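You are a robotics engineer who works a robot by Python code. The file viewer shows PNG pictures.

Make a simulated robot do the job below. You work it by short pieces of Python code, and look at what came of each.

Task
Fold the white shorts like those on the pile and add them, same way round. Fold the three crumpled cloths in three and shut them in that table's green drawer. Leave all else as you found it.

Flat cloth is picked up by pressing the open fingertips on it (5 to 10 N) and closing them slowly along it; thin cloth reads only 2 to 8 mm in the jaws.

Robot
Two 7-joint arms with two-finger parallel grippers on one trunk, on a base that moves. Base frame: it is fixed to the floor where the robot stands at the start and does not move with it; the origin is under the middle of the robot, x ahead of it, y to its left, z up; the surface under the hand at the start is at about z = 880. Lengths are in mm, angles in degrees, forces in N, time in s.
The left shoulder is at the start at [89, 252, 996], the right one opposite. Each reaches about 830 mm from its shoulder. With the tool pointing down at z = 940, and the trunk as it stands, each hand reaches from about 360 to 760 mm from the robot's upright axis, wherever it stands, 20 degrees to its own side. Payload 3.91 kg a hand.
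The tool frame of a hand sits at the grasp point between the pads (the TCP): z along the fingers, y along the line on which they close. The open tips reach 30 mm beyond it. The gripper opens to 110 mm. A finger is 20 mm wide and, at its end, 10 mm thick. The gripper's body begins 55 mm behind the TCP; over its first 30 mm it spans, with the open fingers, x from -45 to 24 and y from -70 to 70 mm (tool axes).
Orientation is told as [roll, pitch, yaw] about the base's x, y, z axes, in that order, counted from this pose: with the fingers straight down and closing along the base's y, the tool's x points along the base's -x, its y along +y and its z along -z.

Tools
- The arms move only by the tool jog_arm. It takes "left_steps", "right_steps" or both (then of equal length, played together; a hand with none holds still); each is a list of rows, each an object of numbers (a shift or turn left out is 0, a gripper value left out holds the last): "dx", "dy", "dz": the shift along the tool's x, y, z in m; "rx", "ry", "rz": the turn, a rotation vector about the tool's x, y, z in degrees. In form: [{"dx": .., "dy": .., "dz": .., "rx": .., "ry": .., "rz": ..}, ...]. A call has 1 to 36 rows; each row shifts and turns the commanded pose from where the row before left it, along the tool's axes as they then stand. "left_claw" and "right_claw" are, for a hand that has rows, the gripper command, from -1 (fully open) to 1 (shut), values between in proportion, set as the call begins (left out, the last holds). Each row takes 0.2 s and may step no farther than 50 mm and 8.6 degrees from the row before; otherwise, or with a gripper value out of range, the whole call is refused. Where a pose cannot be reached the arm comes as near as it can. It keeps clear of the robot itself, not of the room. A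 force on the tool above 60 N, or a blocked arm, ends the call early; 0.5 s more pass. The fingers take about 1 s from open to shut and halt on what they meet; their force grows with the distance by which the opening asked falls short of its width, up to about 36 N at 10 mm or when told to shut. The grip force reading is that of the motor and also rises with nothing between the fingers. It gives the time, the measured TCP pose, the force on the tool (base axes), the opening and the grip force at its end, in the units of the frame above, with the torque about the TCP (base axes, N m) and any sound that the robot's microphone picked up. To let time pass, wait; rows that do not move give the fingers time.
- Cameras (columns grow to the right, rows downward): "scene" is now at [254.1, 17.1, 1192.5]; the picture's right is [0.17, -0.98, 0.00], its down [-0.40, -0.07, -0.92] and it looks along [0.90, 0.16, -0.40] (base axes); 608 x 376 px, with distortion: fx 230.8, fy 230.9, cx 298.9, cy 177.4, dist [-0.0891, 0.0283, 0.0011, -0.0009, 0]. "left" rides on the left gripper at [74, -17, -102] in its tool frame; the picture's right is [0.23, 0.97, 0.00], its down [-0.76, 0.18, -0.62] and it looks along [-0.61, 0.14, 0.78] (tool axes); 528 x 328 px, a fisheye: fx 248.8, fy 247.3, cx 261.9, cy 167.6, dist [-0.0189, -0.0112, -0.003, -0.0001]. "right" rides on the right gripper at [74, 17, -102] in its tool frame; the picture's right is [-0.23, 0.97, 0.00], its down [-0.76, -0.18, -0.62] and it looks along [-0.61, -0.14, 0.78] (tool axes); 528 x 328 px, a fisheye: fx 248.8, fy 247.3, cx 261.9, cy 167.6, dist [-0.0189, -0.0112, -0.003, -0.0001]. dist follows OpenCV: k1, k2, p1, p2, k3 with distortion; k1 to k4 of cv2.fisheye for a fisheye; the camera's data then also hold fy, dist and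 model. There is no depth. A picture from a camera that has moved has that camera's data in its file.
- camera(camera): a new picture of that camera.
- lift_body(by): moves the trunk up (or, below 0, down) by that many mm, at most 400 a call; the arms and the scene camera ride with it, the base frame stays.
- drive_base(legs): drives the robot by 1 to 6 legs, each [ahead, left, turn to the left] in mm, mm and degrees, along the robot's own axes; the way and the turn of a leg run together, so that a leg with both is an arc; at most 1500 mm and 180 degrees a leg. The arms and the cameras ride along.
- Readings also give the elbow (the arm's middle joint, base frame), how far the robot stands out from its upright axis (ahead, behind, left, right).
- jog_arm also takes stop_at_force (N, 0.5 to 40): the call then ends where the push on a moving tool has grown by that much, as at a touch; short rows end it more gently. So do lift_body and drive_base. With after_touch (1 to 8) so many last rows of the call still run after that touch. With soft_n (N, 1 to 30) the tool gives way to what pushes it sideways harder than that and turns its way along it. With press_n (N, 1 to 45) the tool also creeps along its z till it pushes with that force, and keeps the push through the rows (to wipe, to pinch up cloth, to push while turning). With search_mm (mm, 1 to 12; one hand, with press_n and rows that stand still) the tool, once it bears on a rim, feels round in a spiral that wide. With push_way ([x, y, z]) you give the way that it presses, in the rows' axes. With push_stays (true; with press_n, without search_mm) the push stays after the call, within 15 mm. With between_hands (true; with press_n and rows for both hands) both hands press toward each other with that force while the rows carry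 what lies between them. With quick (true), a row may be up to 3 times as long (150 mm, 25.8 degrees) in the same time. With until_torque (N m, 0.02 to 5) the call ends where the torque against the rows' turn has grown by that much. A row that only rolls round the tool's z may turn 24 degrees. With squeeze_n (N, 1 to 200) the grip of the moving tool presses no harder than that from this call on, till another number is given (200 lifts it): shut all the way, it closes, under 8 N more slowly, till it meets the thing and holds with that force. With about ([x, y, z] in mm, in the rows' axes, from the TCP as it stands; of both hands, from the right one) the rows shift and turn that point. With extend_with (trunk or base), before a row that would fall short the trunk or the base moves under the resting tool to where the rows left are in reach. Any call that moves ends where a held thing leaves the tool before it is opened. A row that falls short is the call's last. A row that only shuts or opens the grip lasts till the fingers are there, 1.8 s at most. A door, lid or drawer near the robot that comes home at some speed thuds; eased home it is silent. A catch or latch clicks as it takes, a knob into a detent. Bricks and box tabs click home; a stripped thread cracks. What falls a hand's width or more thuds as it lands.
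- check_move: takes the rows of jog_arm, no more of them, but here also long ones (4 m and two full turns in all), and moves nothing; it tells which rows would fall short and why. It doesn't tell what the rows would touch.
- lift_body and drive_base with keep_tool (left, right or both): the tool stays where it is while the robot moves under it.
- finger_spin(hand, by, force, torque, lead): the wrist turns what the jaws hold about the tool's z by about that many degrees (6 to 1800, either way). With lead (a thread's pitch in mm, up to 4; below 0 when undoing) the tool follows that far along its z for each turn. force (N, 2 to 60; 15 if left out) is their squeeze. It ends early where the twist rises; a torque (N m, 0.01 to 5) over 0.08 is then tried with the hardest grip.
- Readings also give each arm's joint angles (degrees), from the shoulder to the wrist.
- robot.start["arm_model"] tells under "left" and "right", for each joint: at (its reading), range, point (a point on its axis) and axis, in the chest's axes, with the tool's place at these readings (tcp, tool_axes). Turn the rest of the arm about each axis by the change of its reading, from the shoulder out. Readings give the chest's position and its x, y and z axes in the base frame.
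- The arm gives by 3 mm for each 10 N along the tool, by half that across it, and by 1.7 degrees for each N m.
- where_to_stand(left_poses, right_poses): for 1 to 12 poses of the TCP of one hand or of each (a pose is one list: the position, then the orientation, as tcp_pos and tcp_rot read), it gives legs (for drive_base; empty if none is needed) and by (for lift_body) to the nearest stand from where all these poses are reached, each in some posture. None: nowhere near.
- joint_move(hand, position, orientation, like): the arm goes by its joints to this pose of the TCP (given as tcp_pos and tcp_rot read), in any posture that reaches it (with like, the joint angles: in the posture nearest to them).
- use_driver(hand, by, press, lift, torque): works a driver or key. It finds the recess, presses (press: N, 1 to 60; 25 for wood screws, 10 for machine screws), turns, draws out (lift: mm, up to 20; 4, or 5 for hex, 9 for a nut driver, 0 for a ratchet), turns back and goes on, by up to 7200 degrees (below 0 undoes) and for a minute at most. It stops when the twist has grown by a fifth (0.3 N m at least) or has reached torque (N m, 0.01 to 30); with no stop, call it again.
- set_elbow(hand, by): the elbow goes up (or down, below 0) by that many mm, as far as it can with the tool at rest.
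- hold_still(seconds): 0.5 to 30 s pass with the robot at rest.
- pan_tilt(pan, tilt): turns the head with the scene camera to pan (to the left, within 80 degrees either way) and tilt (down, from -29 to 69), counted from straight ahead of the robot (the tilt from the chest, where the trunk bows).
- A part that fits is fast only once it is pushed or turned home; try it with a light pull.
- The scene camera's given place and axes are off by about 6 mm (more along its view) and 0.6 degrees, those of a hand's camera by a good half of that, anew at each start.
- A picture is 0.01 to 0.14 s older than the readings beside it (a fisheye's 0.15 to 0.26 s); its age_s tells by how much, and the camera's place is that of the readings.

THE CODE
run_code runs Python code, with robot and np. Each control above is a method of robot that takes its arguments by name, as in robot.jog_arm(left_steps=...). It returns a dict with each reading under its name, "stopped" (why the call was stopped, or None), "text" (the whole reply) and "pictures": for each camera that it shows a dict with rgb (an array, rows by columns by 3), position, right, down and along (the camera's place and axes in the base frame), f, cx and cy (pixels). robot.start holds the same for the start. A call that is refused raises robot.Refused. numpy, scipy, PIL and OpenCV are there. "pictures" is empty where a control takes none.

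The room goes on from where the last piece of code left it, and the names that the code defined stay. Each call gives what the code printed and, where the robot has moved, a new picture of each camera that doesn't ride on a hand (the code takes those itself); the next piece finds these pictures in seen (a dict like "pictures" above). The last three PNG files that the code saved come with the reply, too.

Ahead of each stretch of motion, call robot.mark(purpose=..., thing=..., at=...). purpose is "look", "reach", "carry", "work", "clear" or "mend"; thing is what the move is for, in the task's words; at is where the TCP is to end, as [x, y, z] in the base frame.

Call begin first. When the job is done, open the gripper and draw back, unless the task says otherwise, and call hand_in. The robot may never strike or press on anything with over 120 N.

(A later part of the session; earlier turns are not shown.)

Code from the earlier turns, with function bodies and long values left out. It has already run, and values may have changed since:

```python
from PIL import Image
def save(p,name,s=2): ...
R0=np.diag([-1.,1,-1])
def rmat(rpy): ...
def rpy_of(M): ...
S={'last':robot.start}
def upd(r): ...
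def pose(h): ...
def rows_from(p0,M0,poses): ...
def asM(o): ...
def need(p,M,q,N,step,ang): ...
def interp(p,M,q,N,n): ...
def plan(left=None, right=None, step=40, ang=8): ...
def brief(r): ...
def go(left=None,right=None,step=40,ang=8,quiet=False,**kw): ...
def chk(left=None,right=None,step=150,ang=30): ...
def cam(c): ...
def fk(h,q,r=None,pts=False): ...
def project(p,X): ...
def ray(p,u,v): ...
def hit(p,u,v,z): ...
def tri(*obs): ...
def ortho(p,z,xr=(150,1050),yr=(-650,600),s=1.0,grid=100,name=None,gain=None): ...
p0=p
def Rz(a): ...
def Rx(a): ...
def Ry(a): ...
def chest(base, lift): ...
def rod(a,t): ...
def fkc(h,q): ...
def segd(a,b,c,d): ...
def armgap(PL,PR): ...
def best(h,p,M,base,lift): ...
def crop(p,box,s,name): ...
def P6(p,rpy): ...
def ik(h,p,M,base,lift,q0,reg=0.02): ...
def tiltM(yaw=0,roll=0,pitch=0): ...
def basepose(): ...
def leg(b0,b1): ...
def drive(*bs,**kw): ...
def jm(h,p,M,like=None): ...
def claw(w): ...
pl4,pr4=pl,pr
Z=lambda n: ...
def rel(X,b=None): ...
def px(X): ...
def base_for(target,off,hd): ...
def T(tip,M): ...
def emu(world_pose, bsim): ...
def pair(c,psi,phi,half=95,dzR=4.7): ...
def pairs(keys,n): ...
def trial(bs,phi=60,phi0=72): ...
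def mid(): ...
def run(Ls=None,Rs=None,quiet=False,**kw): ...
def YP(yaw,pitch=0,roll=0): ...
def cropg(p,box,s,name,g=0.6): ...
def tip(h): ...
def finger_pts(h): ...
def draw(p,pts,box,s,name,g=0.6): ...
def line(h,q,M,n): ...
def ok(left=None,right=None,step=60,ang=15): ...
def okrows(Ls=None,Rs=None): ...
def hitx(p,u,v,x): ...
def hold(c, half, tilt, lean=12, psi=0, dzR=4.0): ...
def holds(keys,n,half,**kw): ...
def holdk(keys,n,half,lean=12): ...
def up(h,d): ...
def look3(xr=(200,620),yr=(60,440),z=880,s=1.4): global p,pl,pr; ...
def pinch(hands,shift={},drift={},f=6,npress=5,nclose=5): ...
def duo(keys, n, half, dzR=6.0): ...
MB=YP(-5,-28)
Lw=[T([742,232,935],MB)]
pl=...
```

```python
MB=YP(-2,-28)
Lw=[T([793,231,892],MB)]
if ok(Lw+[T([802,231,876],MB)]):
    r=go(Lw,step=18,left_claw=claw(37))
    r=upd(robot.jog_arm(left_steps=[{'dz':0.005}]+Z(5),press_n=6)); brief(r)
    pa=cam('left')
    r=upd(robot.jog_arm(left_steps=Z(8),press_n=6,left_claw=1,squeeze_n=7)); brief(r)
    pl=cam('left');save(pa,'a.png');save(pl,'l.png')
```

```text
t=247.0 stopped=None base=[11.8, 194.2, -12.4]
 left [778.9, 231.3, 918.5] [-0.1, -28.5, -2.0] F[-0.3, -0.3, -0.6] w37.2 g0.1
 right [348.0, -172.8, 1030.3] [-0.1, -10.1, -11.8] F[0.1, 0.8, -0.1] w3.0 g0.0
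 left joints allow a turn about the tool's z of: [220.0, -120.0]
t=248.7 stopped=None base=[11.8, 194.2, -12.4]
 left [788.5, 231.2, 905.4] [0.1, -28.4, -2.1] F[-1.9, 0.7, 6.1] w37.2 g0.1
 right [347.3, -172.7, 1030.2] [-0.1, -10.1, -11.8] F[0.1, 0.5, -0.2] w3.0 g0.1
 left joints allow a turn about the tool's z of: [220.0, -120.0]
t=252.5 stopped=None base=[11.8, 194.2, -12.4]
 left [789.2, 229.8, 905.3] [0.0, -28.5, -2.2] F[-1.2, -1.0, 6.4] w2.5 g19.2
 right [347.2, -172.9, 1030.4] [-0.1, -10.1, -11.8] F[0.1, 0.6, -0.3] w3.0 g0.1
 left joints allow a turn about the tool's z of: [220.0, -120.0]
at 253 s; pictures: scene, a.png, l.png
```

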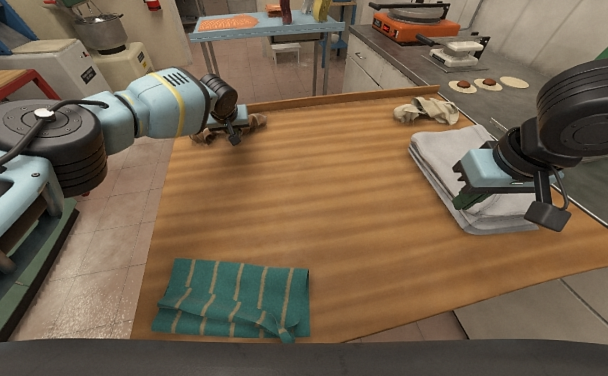

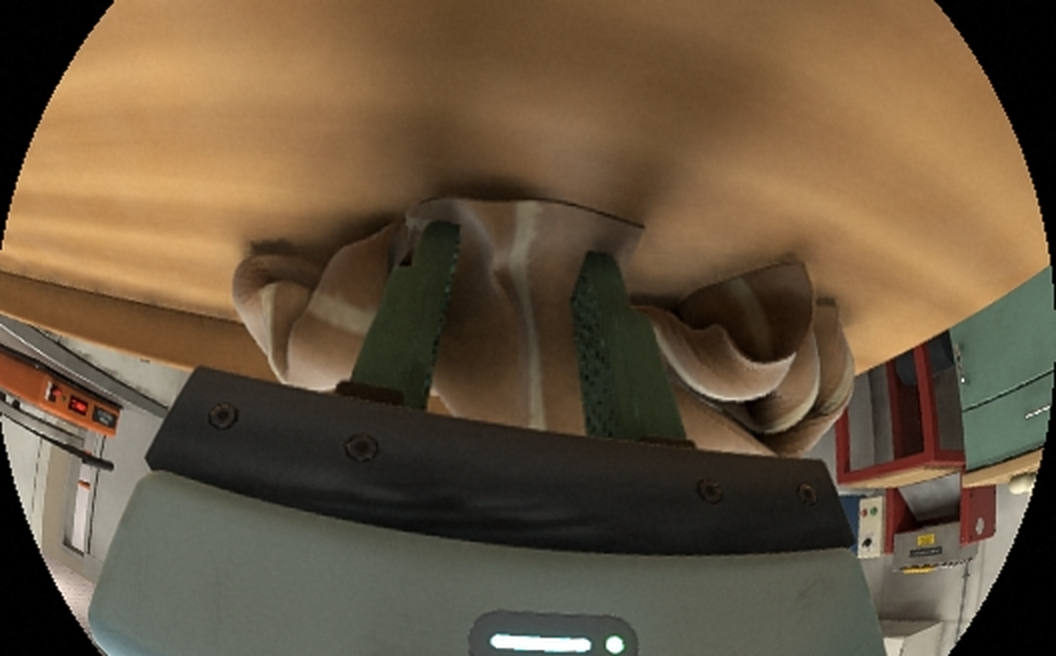

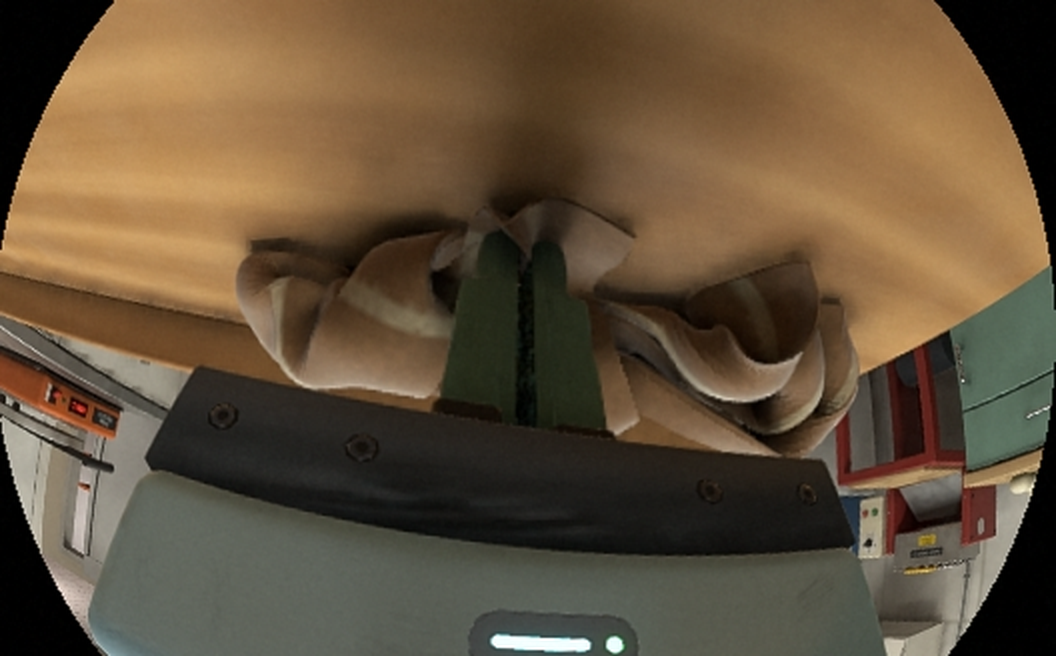

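```python
Lw=[T([790,240,950],MB),T([700,300,1200],YP(-10,-35)),T([600,380,1400],YP(-15,-45))]
if ok(Lw):
    robot.mark(purpose='carry',thing='brown cloth',at=Lw[-1][0].tolist())
    r=go(Lw,step=35,left_claw=1,squeeze_n=20)
    p=cam('scene'); save(p,'s.png'); print(r['left_grip_width'])
```

```text
t=256.7 stopped=None base=[11.9, 194.2, -12.4]
 left [580.8, 385.2, 1418.2] [0.4, -44.5, -15.2] F[-0.3, -0.4, -1.2] w2.5 g19.2
 right [348.2, -172.8, 1030.0] [-0.1, -10.1, -11.8] F[0.2, 0.4, -0.4] w3.0 g0.2
 left joints allow a turn about the tool's z of: [200.0, -130.0]
2.5
at 257 s; pictures: scene, s.png
```

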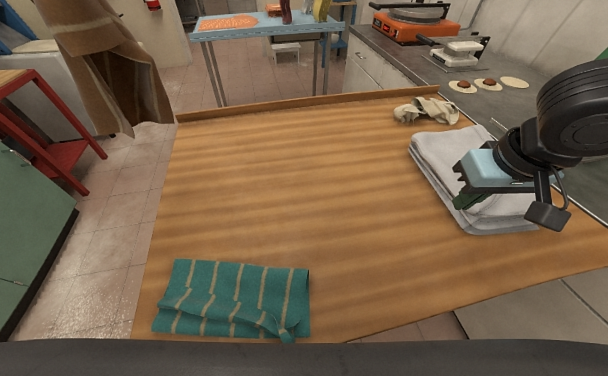

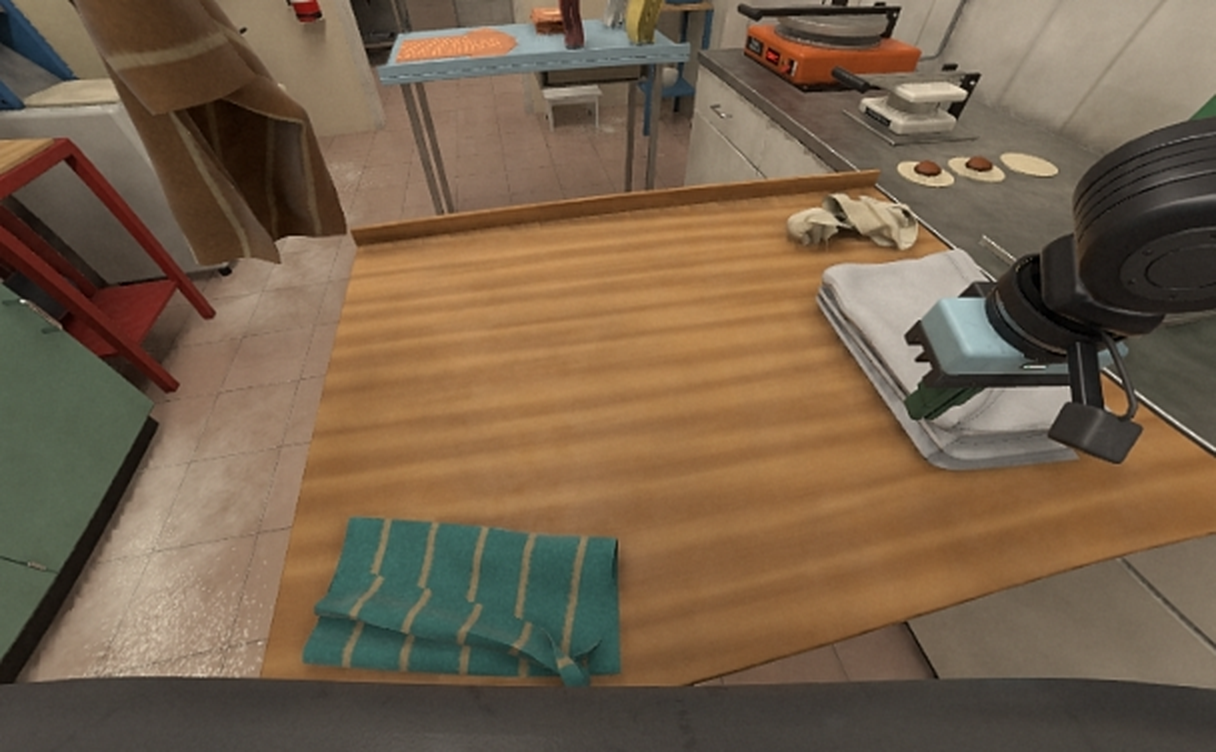

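```python
robot.mark(purpose='reach',thing='cream cloth',at=[690,-430,1040])
r=drive([10,-165,3])
Rw=[T([690,-430,1000],YP(0,-12))]
if ok(None,Rw):
    r=go(None,Rw,step=35,right_claw=claw(100))
    pr=cam('right');p=cam('scene');save(pr,'r.png');pr6,p6=pr,p
    ortho(pr,885,xr=(680,960),yr=(-620,-270),s=3.2,grid=50,name='a.png')
    u,v=project(p,[800,-440,890]); cropg(p,(int(u)-60,int(v)-35,int(u)+60,int(v)+35),9,'b.png',0.8); print(int(u)-60,int(v)-35)
```

```text
t=262.0 stopped=None base=[7.8, -154.7, 3.0]
 left [508.1, 175.7, 1418.5] [0.5, -44.5, -0.1] F[-0.3, -0.5, -1.3] w2.5 g19.2
 right [430.6, -423.9, 1030.3] [-0.1, -10.1, 3.4] F[-0.1, 0.1, -0.4] w3.0 g0.0
t=264.7 stopped=None base=[7.8, -154.8, 3.0]
 left [507.6, 175.7, 1418.7] [0.5, -44.5, -0.1] F[-0.4, -0.4, -1.3] w2.5 g18.6
 right [682.8, -429.7, 1029.7] [0.2, -11.9, 0.0] F[-0.1, 0.4, -0.4] w99.8 g0.0
 right joints allow a turn about the tool's z of: [140.0, -200.0]
341 96
at 265 s; pictures: scene, r.png, a.png, b.png
```

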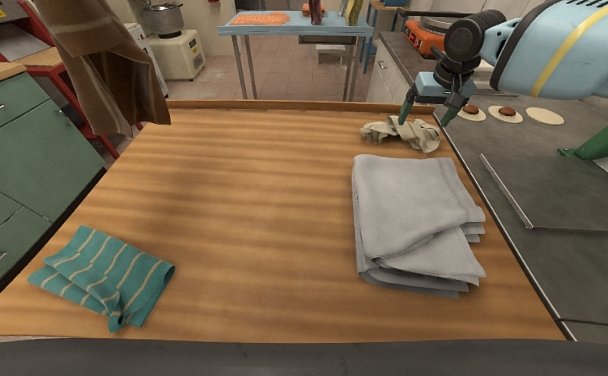

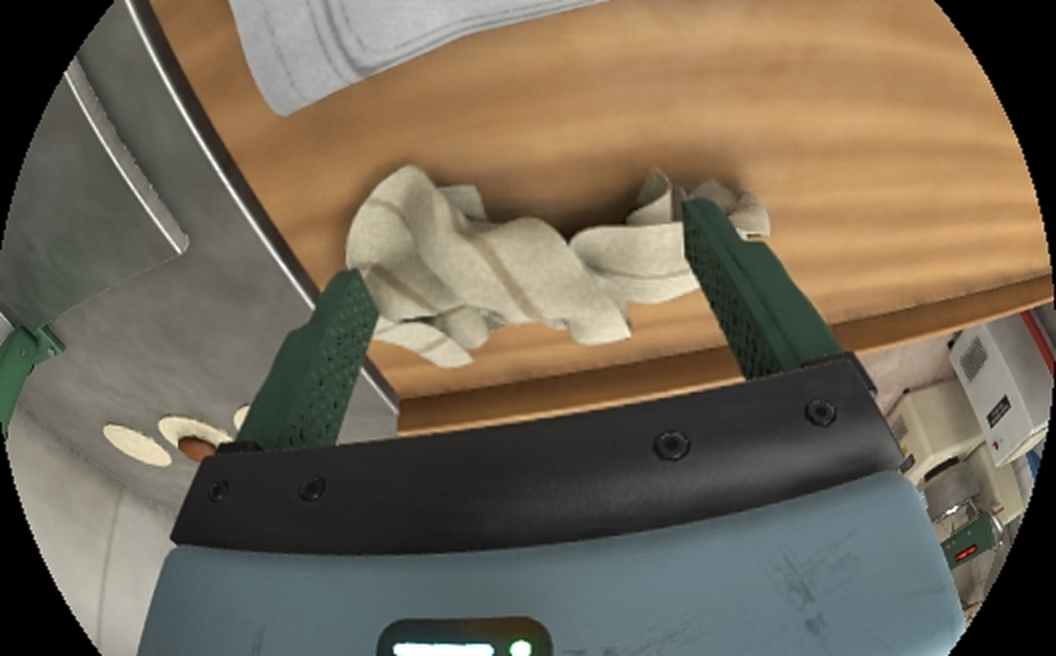

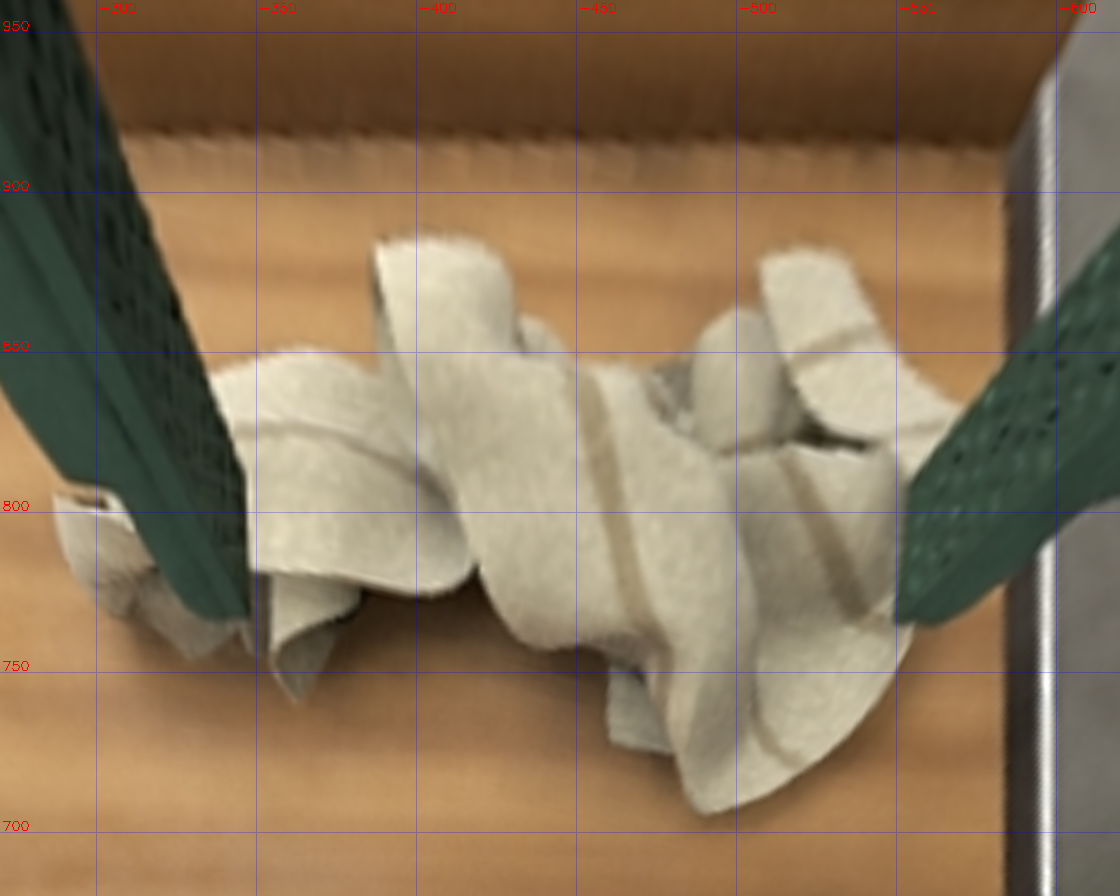

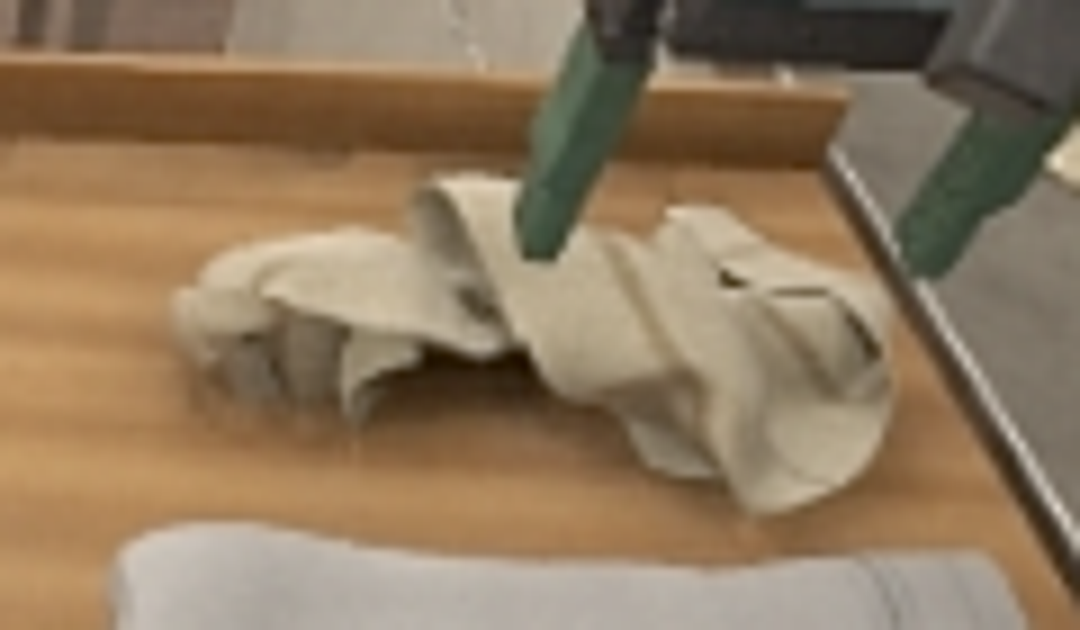

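```python
print('tip',tri((pr,328.5,83.7),(p6,380,143.5),(p0,443.7,113.3)))
print('upper',tri((pr,335.7,92.5),(p0,442.5,108.5)))
MC=YP(0,-20)
Rw=[T([712,-364,925],MC)]
if ok(None,Rw+[T([755,-364,886],MC)]):
    r=go(None,Rw,step=25,right_claw=claw(34))
    pr=cam('right');p=cam('scene');cropg(pr,(160,40,380,190),6,'a.png',0.8)
```

```text
tip (array([ 743.1213666 , -360.96813621,  882.39178347]), [np.float64(0.6), np.float64(1.8), np.float64(1.5)])
upper (array([ 749.5432548 , -355.10451353,  891.96114787]), [np.float64(0.2), np.float64(0.2)])
t=266.6 stopped=None base=[7.8, -154.8, 3.0]
 left [508.0, 175.9, 1418.5] [0.4, -44.5, -0.1] F[-0.4, -0.3, -1.2] w2.5 g18.9
 right [703.5, -364.3, 953.1] [-0.1, -20.0, 0.0] F[-0.2, 0.2, -0.3] w58.3 g0.0
 right joints allow a turn about the tool's z of: [120.0, -210.0]
at 267 s; pictures: scene, a.png
```

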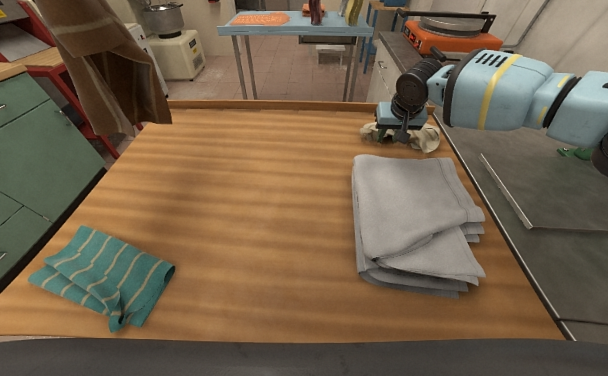

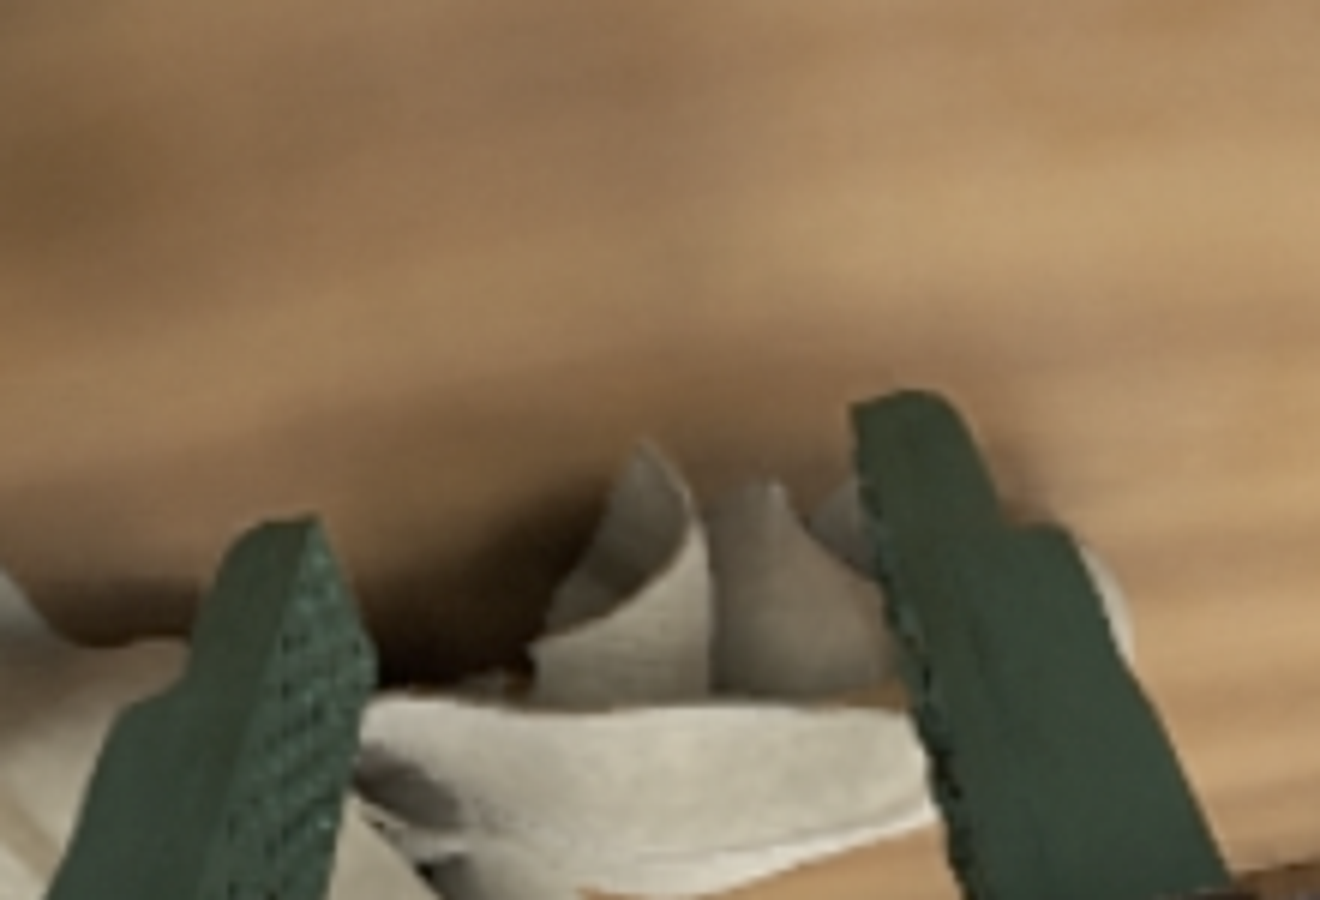

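```python
f=lambda x,y:(160+x/6-.5,40+y/6-.5)
print('tip',tri((pr,*f(645,438)),(pr6,328.2,83.5),(p0,443.7,113.3)))
print('lip',tri((pr,*f(531,651)),(pr6,313,107.5),(p0,448,104)))
print('pleat',tri((pr,*f(775,482)),(pr6,342,93),(p0,437.5,111.5)),hit(pr,*f(775,482),882))
for z in (885,895): print(z,hit(pr,*f(700,530),z),hit(pr,*f(712,680),z+10))
r=upd(robot.hold_still(seconds=0.5)); print(r['right_grip_width'])
```

```text
tip (array([ 743.67661032, -361.30041859,  881.33202743]), [np.float64(1.8), np.float64(0.9), np.float64(1.5)])
lip (array([ 768.90359349, -382.77051427,  892.49914988]), [np.float64(3.8), np.float64(3.5), np.float64(4.3)])
pleat (array([ 755.13285973, -347.02098668,  882.9723101 ]), [np.float64(0.1), np.float64(2.6), np.float64(2.5)]) [ 756.1747358  -347.11479368  882.        ]
885 [ 759.8699661  -358.86625129  885.        ] [ 782.82985772 -362.14740671  895.        ]
895 [ 748.20911163 -357.96093166  895.        ] [ 768.45790332 -360.91425035  905.        ]
34.4
at 268 s; pictures: scene
```

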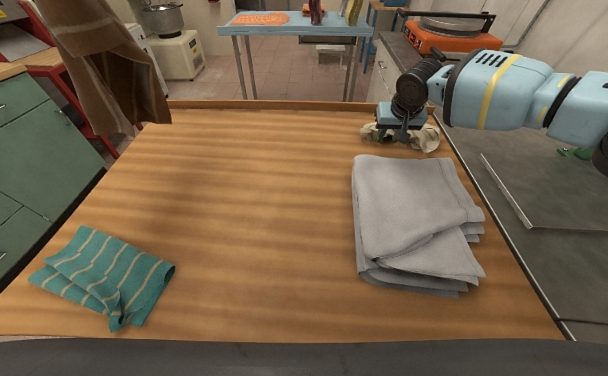

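```python
Rw=[T([730,-361,896],MC),T([754,-361,886],MC)]
robot.mark(purpose='reach',thing='cream cloth',at=Rw[-1][0].tolist())
r=go(None,Rw,step=10,right_claw=claw(20))
pa=cam('right')
r=upd(robot.jog_arm(right_steps=Z(3),right_claw=1,squeeze_n=18)); brief(r)
pr=cam('right')
Image.fromarray(np.vstack([draw(pa,[],(170,70,370,190),5,None,0.8),draw(pr,[],(170,70,370,190),5,None,0.8)])).save('a.png')
```

```text
t=269.5 stopped=None base=[7.8, -154.8, 3.0]
 left [508.3, 176.1, 1418.3] [0.4, -44.5, 0.0] F[-0.2, -0.4, -1.2] w2.5 g19.4
 right [743.6, -360.7, 914.2] [0.1, -20.1, -0.1] F[-0.3, 0.3, -0.6] w19.4 g0.1
 right joints allow a turn about the tool's z of: [140.0, -200.0]
t=271.4 stopped=None base=[7.8, -154.8, 3.0]
 left [508.1, 176.0, 1418.4] [0.4, -44.5, 0.0] F[-0.3, -0.3, -1.1] w2.5 g19.5
 right [743.4, -360.9, 914.4] [0.1, -20.1, -0.1] F[-0.2, 0.3, -0.5] w2.1 g18.3
 right joints allow a turn about the tool's z of: [140.0, -200.0]
at 271 s; pictures: scene, a.png
```

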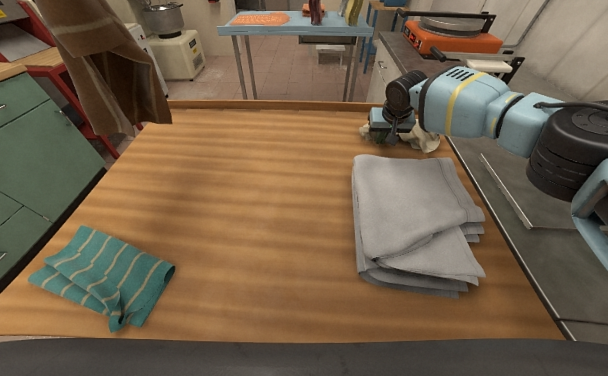

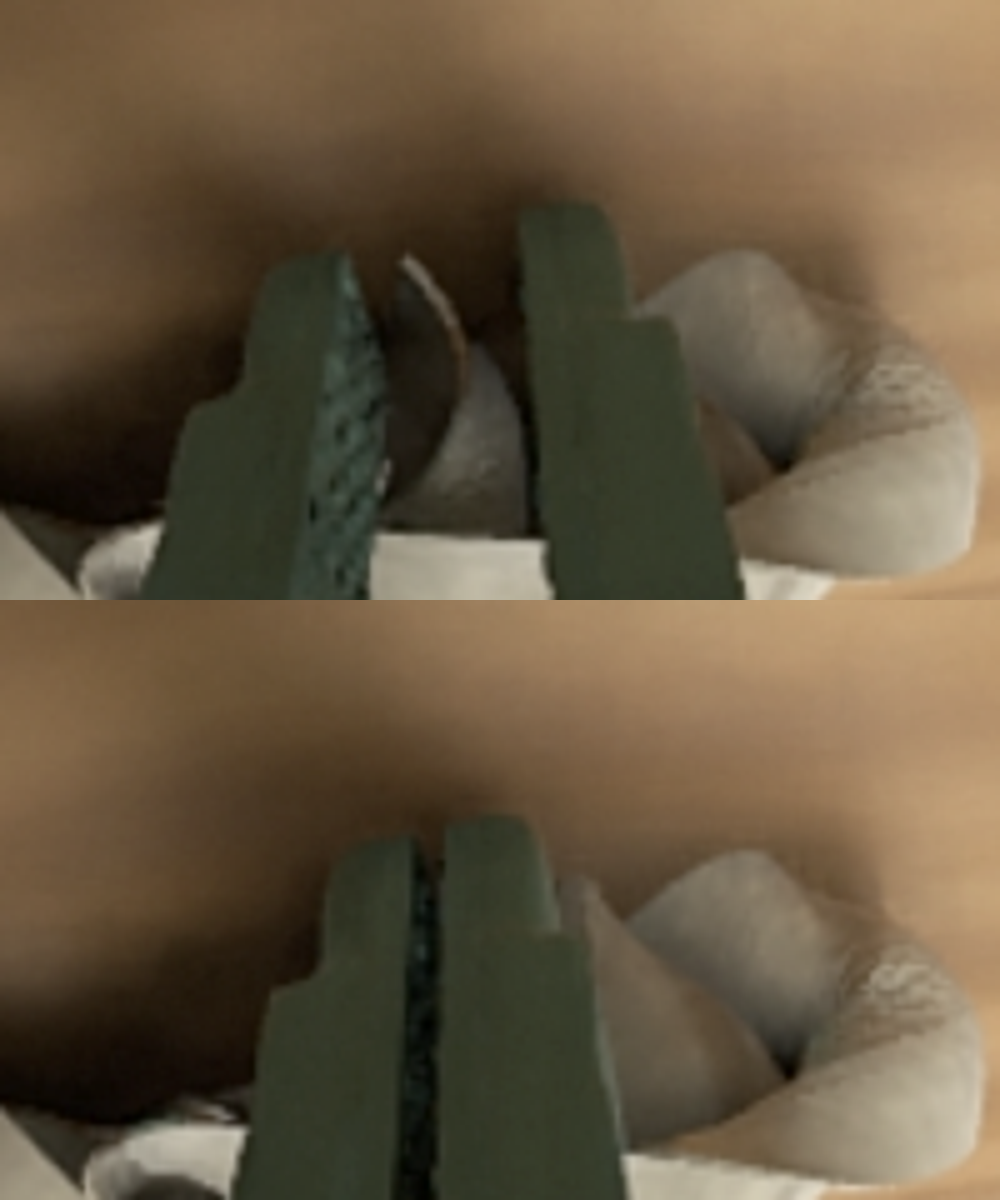

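```python
import inspect
p=cam('scene'); pl=cam('left'); pr=cam('right')
save(p,'a.png'); save(pl,'b.png'); save(pr,'c.png')
print(S['last']['text'])
```

```text
time: 271.4
left_tcp_pos: [508.1, 176.0, 1418.4]
left_tcp_rot: [0.4, -44.5, 0.0]
left_contact_force: [-0.3, -0.3, -1.1]
left_mean force: [-0.25, -0.35, -1.14]
left_torque: [0.03, -0.08, 0.02]
left_grip_width: 2.5
left_grip_force: 19.5
left_joint angles: [159.6, 46.3, -79.7, 83.7, 90.2, -99.2, 35.4]
left_elbow: [220.1, 326.0, 1334.0]
right_tcp_pos: [743.4, -360.9, 914.4]
right_tcp_rot: [0.1, -20.1, -0.1]
right_contact_force: [-0.2, 0.3, -0.5]
right_mean force: [-0.37, 0.31, -0.43]
right_torque: [-0.05, -0.04, 0.0]
right_grip_width: 2.1
right_grip_force: 18.3
right_joint angles: [117.5, 22.4, -109.8, 52.4, 91.7, -59.7, 35.5]
right_elbow: [405.0, -490.2, 1157.1]
right joints allow a turn about the tool's z of: [140.0, -200.0]
trunk travel left (down, up): [-416.0, 98.0]
robot x, y, heading: [7.8, -154.8, 3.0]
stands out: [750.0, 280.0, 540.0, 430.0]
chest position: [51.0, -155.5, 1162.6]
chest axes: [[0.9044, 0.0466, -0.4242], [-0.0515, 0.9987, 0.0], [0.4236, 0.0218, 0.9056]]
head pan, tilt: [0.1, 48.0]
at 271 s; pictures: a.png, b.png, c.png
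```

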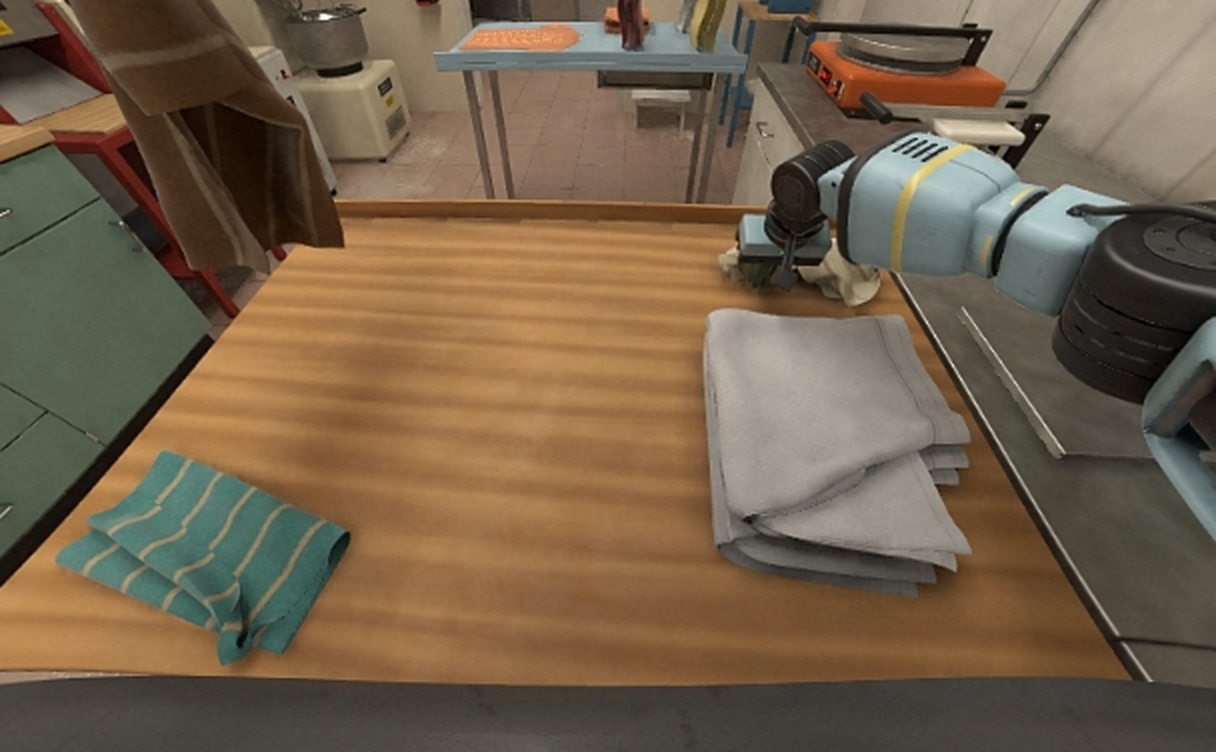

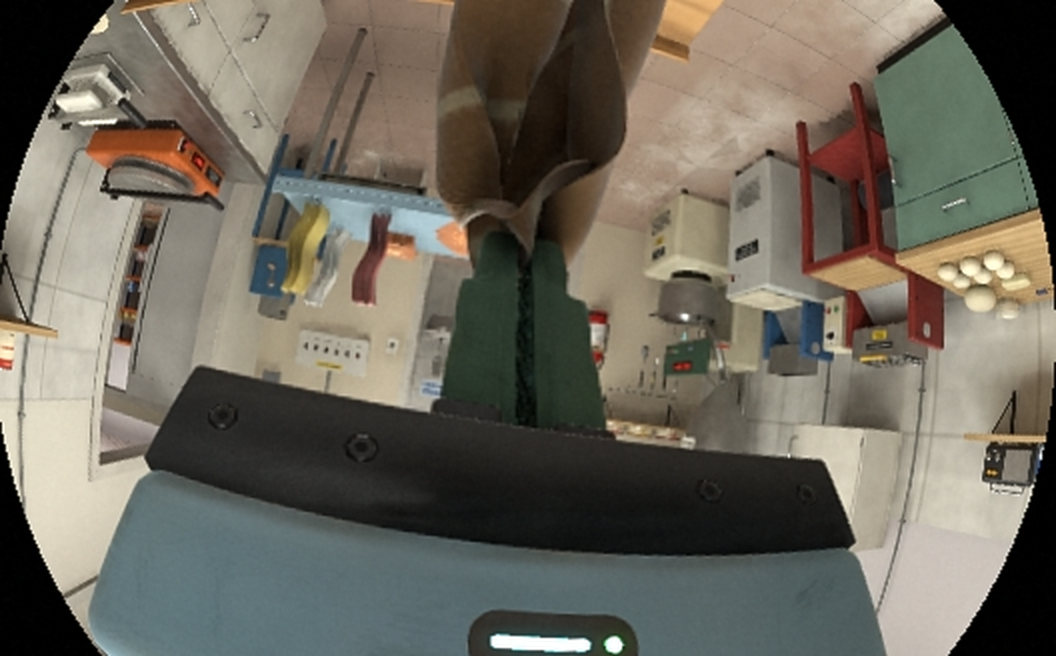

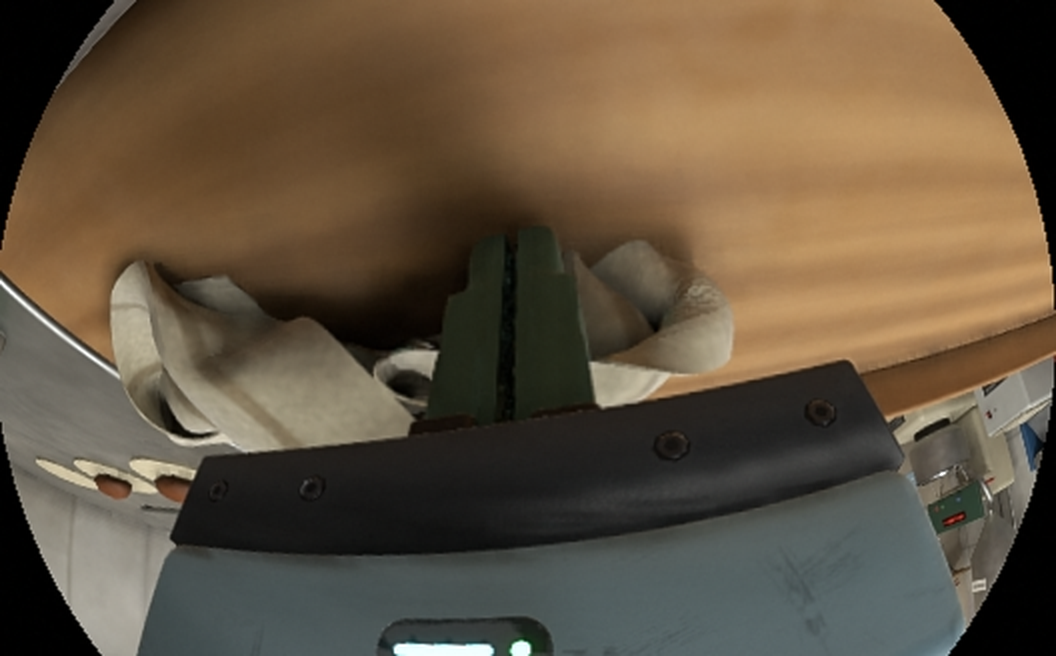

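```python
M=YP(0,-20)
W=[T((755,-345,990),YP(0,-28)),T((745,-230,1180),YP(5,-45)),T((735,-70,1330),YP(10,-60))]
if ok(right=W):
    robot.mark(purpose='carry',thing='cream cloth',at=[float(v) for v in W[-1][0]])
    r=go(right=W,step=40)
    p=cam('scene'); pr=cam('right'); save(p,'a.png'); save(pr,'b.png')
```

```text
t=274.9 stopped=None base=[7.8, -154.8, 3.0]
 left [507.7, 176.0, 1418.4] [0.4, -44.5, 0.0] F[-0.5, -0.6, -1.0] w2.5 g19.2
 right [709.0, -72.9, 1344.5] [-0.6, -59.9, 10.5] F[0.5, 0.5, -0.6] w1.9 g18.5
 right joints allow a turn about the tool's z of: [120.0, -210.0]
at 276 s; pictures: scene, a.png, b.png
```

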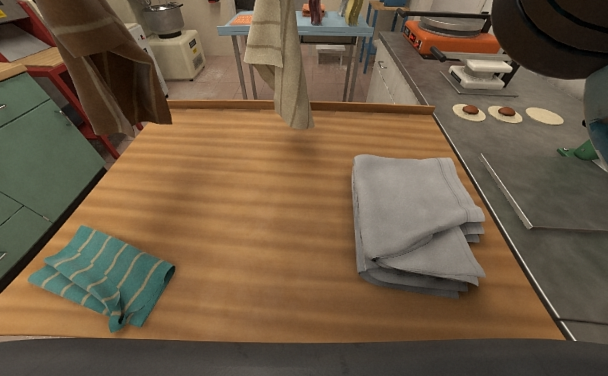

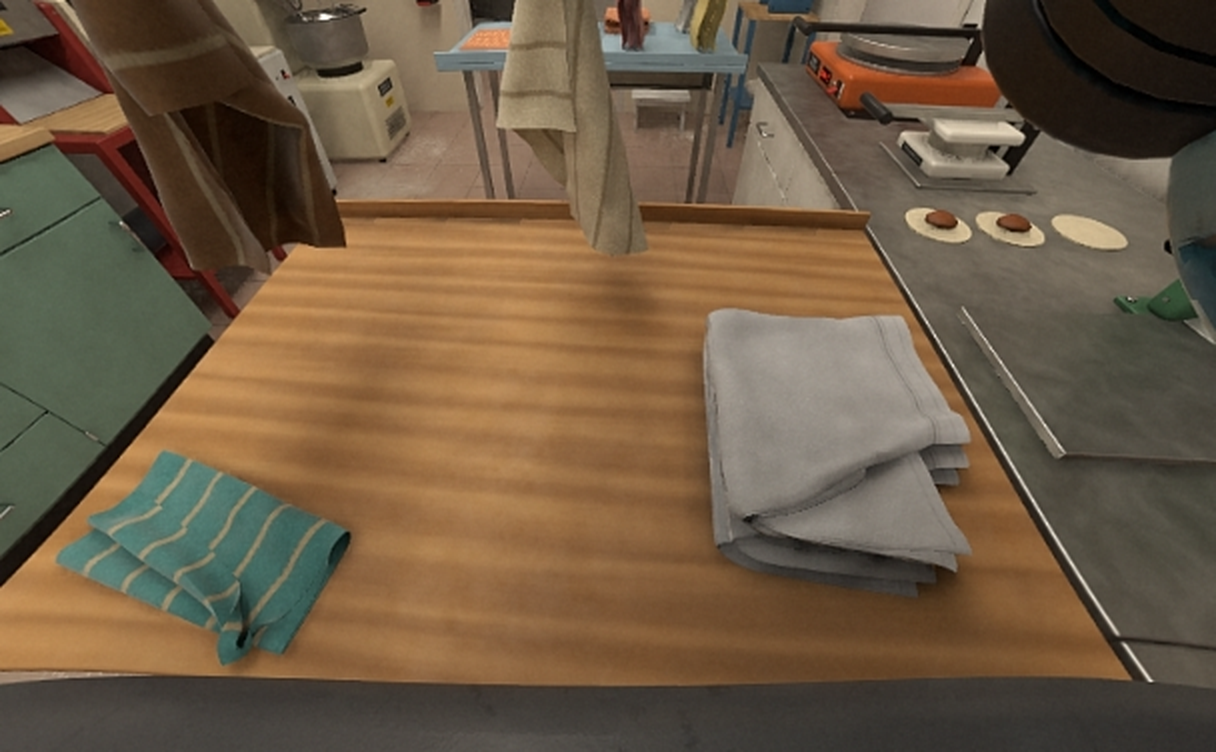

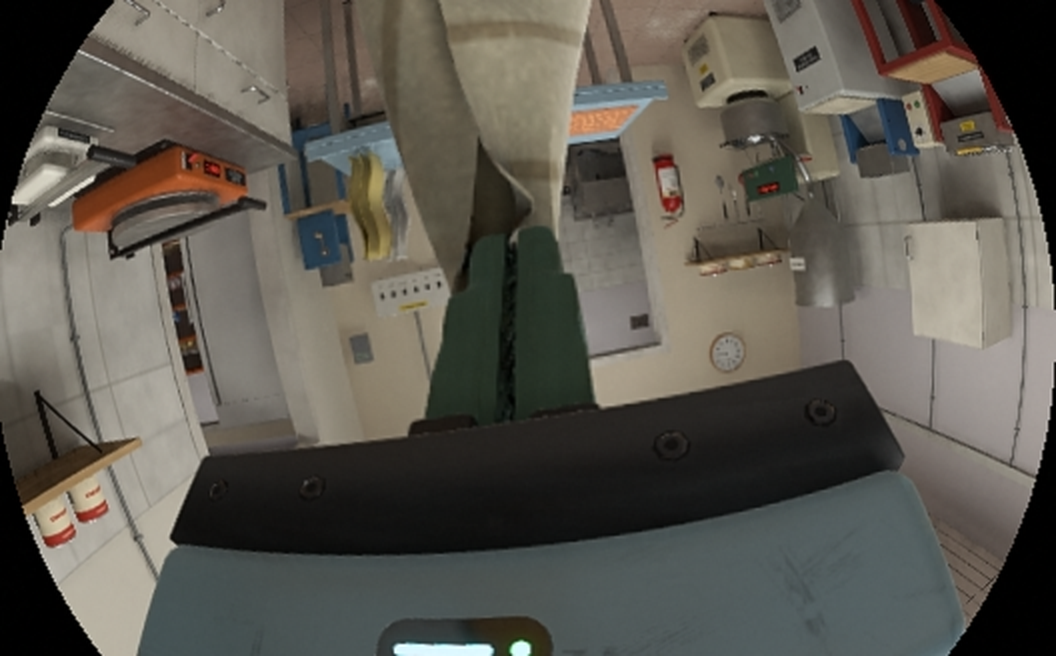

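```python
p=cam('scene'); print(S['last']['time'], basepose(), tip('left'), tip('right'))
print('cream bottom', hitx(p,310,126,735))
def sim(path,b,h='right'):
    W=[emu(w,b) for w in path]
    r=robot.check_move(**plan(W if h=='left' else None, W if h=='right' else None,150,25)); return r['text'][:400]
for b in ([-300,137,0],[-380,137,0],[-380,200,0]):
  for pit in (-50,-65):
    # closing perpendicular to the bar
    for roll in (90,-90):
        M=Ry(pit)@Rz(roll)@R0
        path=[(np.array([120,137,850.]),M),(np.array([190,137,785.]),M),(np.array([40,137,785.]),M),(np.array([-110,137,785.]),M)]
        try: print(b,pit,roll,sim(path,b))
        except Exception as e: print(b,pit,roll,'ERR',e)
```

```text
274.9 [   7.8 -154.8    3. ] [ 528.72676551  176.20943781 1397.00300797] [ 734.57578206  -68.47931262 1329.45550283]
cream bottom [ 735.         -150.70499923  941.96063486]
[-300, 137, 0] -50 90 right hand would fall short: row 8 (row 8: the arm would meet the robot's body; short by 55.0 mm and 0.0 degrees; no clear posture reaches the last pose from here; it does with the base -71.0 mm ahead and 71.0 to the left; it does with the tool turned by [-2.0, 30.0, 0.0] degrees about the base axes; with extend_with the robot looks for a place from which the rows are in reach)
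[-300, 137, 0] -50 -90 right hand would fall short: row 8 (row 8: the arm would meet the robot's body; short by 50.0 mm and 0.0 degrees; no clear posture reaches the last pose from here; it does with the base -71.0 mm ahead and 71.0 to the left; it does with the tool turned by [12.0, 22.0, 16.0] degrees about the base axes; with extend_with the robot looks for a place from which the rows are in reach)
[-300, 137, 0] -65 90 right hand would fall short: row 8 (row 8: the arm would meet the robot's body; short by 133.0 mm and 0.0 degrees; no clear posture reaches the last pose from here; it does with the base -71.0 mm ahead and 71.0 to the left; with extend_with the robot looks for a place from which the rows are in reach)
[-300, 137, 0] -65 -90 right hand would fall short: row 8 (row 8: the arm would meet the robot's body; short by 61.0 mm and 0.0 degrees; no clear posture reaches the last pose from here; it does with the base -71.0 mm ahead and 71.0 to the left; with extend_with the robot looks for a place from which the rows are in reach)
[-380, 137, 0] -50 90 every row is in reach
[-380, 137, 0] -50 -90 every row is in reach
[-380, 137, 0] -65 90 right hand would fall short: row 8 (row 8: the arm would meet the robot's body; short by 53.0 mm and 0.0 degrees; another posture of the arm reaches the last pose; with extend_with the robot looks for a place from which the rows are in reach)
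[-380, 137, 0] -65 -90 every row is in reach
[-380, 200, 0] -50 90 every row is in reach
[-380, 200, 0] -50 -90 every row is in reach
[-380, 200, 0] -65 90 every row is in reach
[-380, 200, 0] -65 -90 every row is in reach
at 283 s; pictures: scene
```

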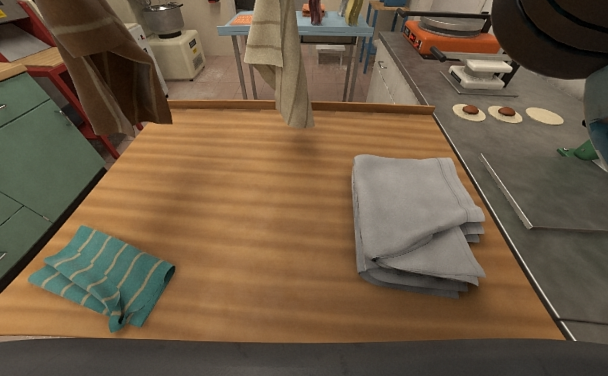

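```python
robot.mark(purpose='carry',thing='cream cloth and brown cloth, to the stand at the green drawer',at=[325,185,1345])
r=drive([-385,140,0])
p=cam('scene'); save(p,'a.png'); print(tip('left'),tip('right'))
```

```text
t=285.9 stopped=None base=[-385.9, 135.9, -1.1]
 left [133.6, 431.8, 1418.0] [0.5, -44.5, -4.2] F[0.0, -0.6, -1.1] w2.5 g19.5
 right [316.4, 168.5, 1343.2] [-0.5, -59.9, 6.4] F[-0.4, 0.5, -0.9] w1.9 g18.5
[ 154.58918366  430.52115172 1396.60330128] [ 342.22099183  171.13285046 1328.15525076]
at 287 s; pictures: scene, a.png
```

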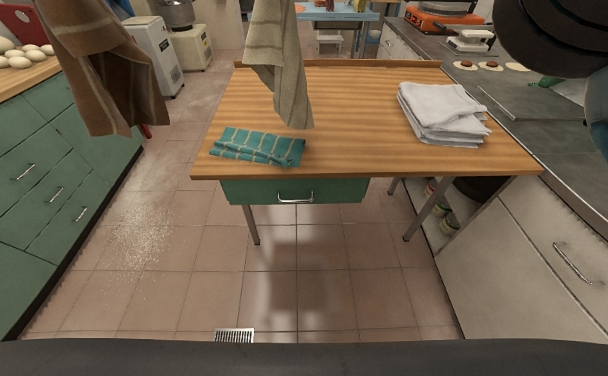

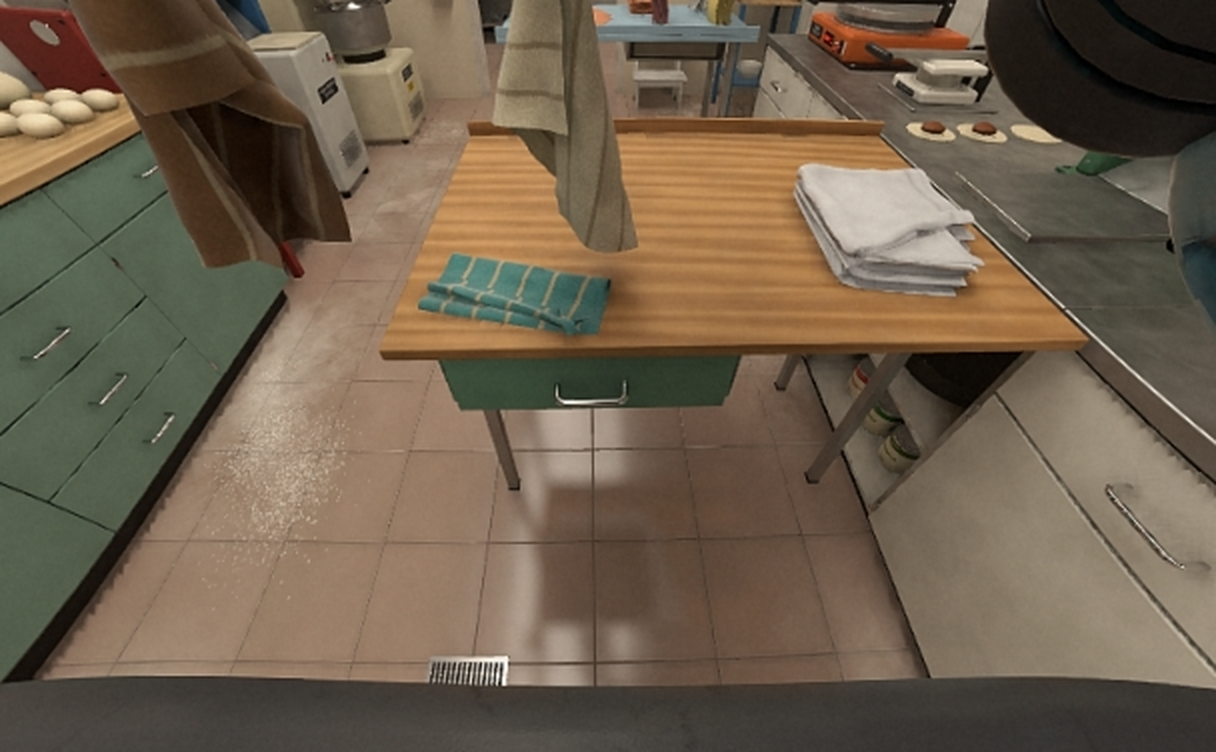

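```python
print('handle',hitx(p,278,201,190),hitx(p,313,201,190),'edge',hit(p,380,173,876),hit(p,300,174,876))
W=[T((440,-20,1290),YP(0,-68)),T((410,-70,1150),YP(0,-65)),T((310,-95,990),YP(0,-60)),T((197,-105,892),YP(0,-55))]
if ok(right=W):
    robot.mark(purpose='carry',thing='cream cloth',at=[float(v) for v in W[-1][0]])
    r=go(right=W,step=36)
    p=cam('scene'); pr=cam('right'); save(p,'a.png'); save(pr,'b.png')
```

```text
handle [190.         184.73038858 790.4026444 ] [190.          84.93448988 787.98648198] edge [214.37014929 -92.81439782 876.        ] [214.25867809 121.92756411 876.        ]
t=295.4 stopped=None base=[-386.3, 136.2, -1.1]
 left [132.0, 433.1, 1418.5] [0.4, -44.5, -4.1] F[-0.3, -0.4, -0.9] w2.5 g19.6
 right [171.0, -104.4, 910.1] [0.3, -55.1, -0.1] F[0.2, 0.5, -0.6] w1.9 g17.5
 right joints allow a turn about the tool's z of: [180.0, -290.0]
at 296 s; pictures: scene, a.png, b.png
```

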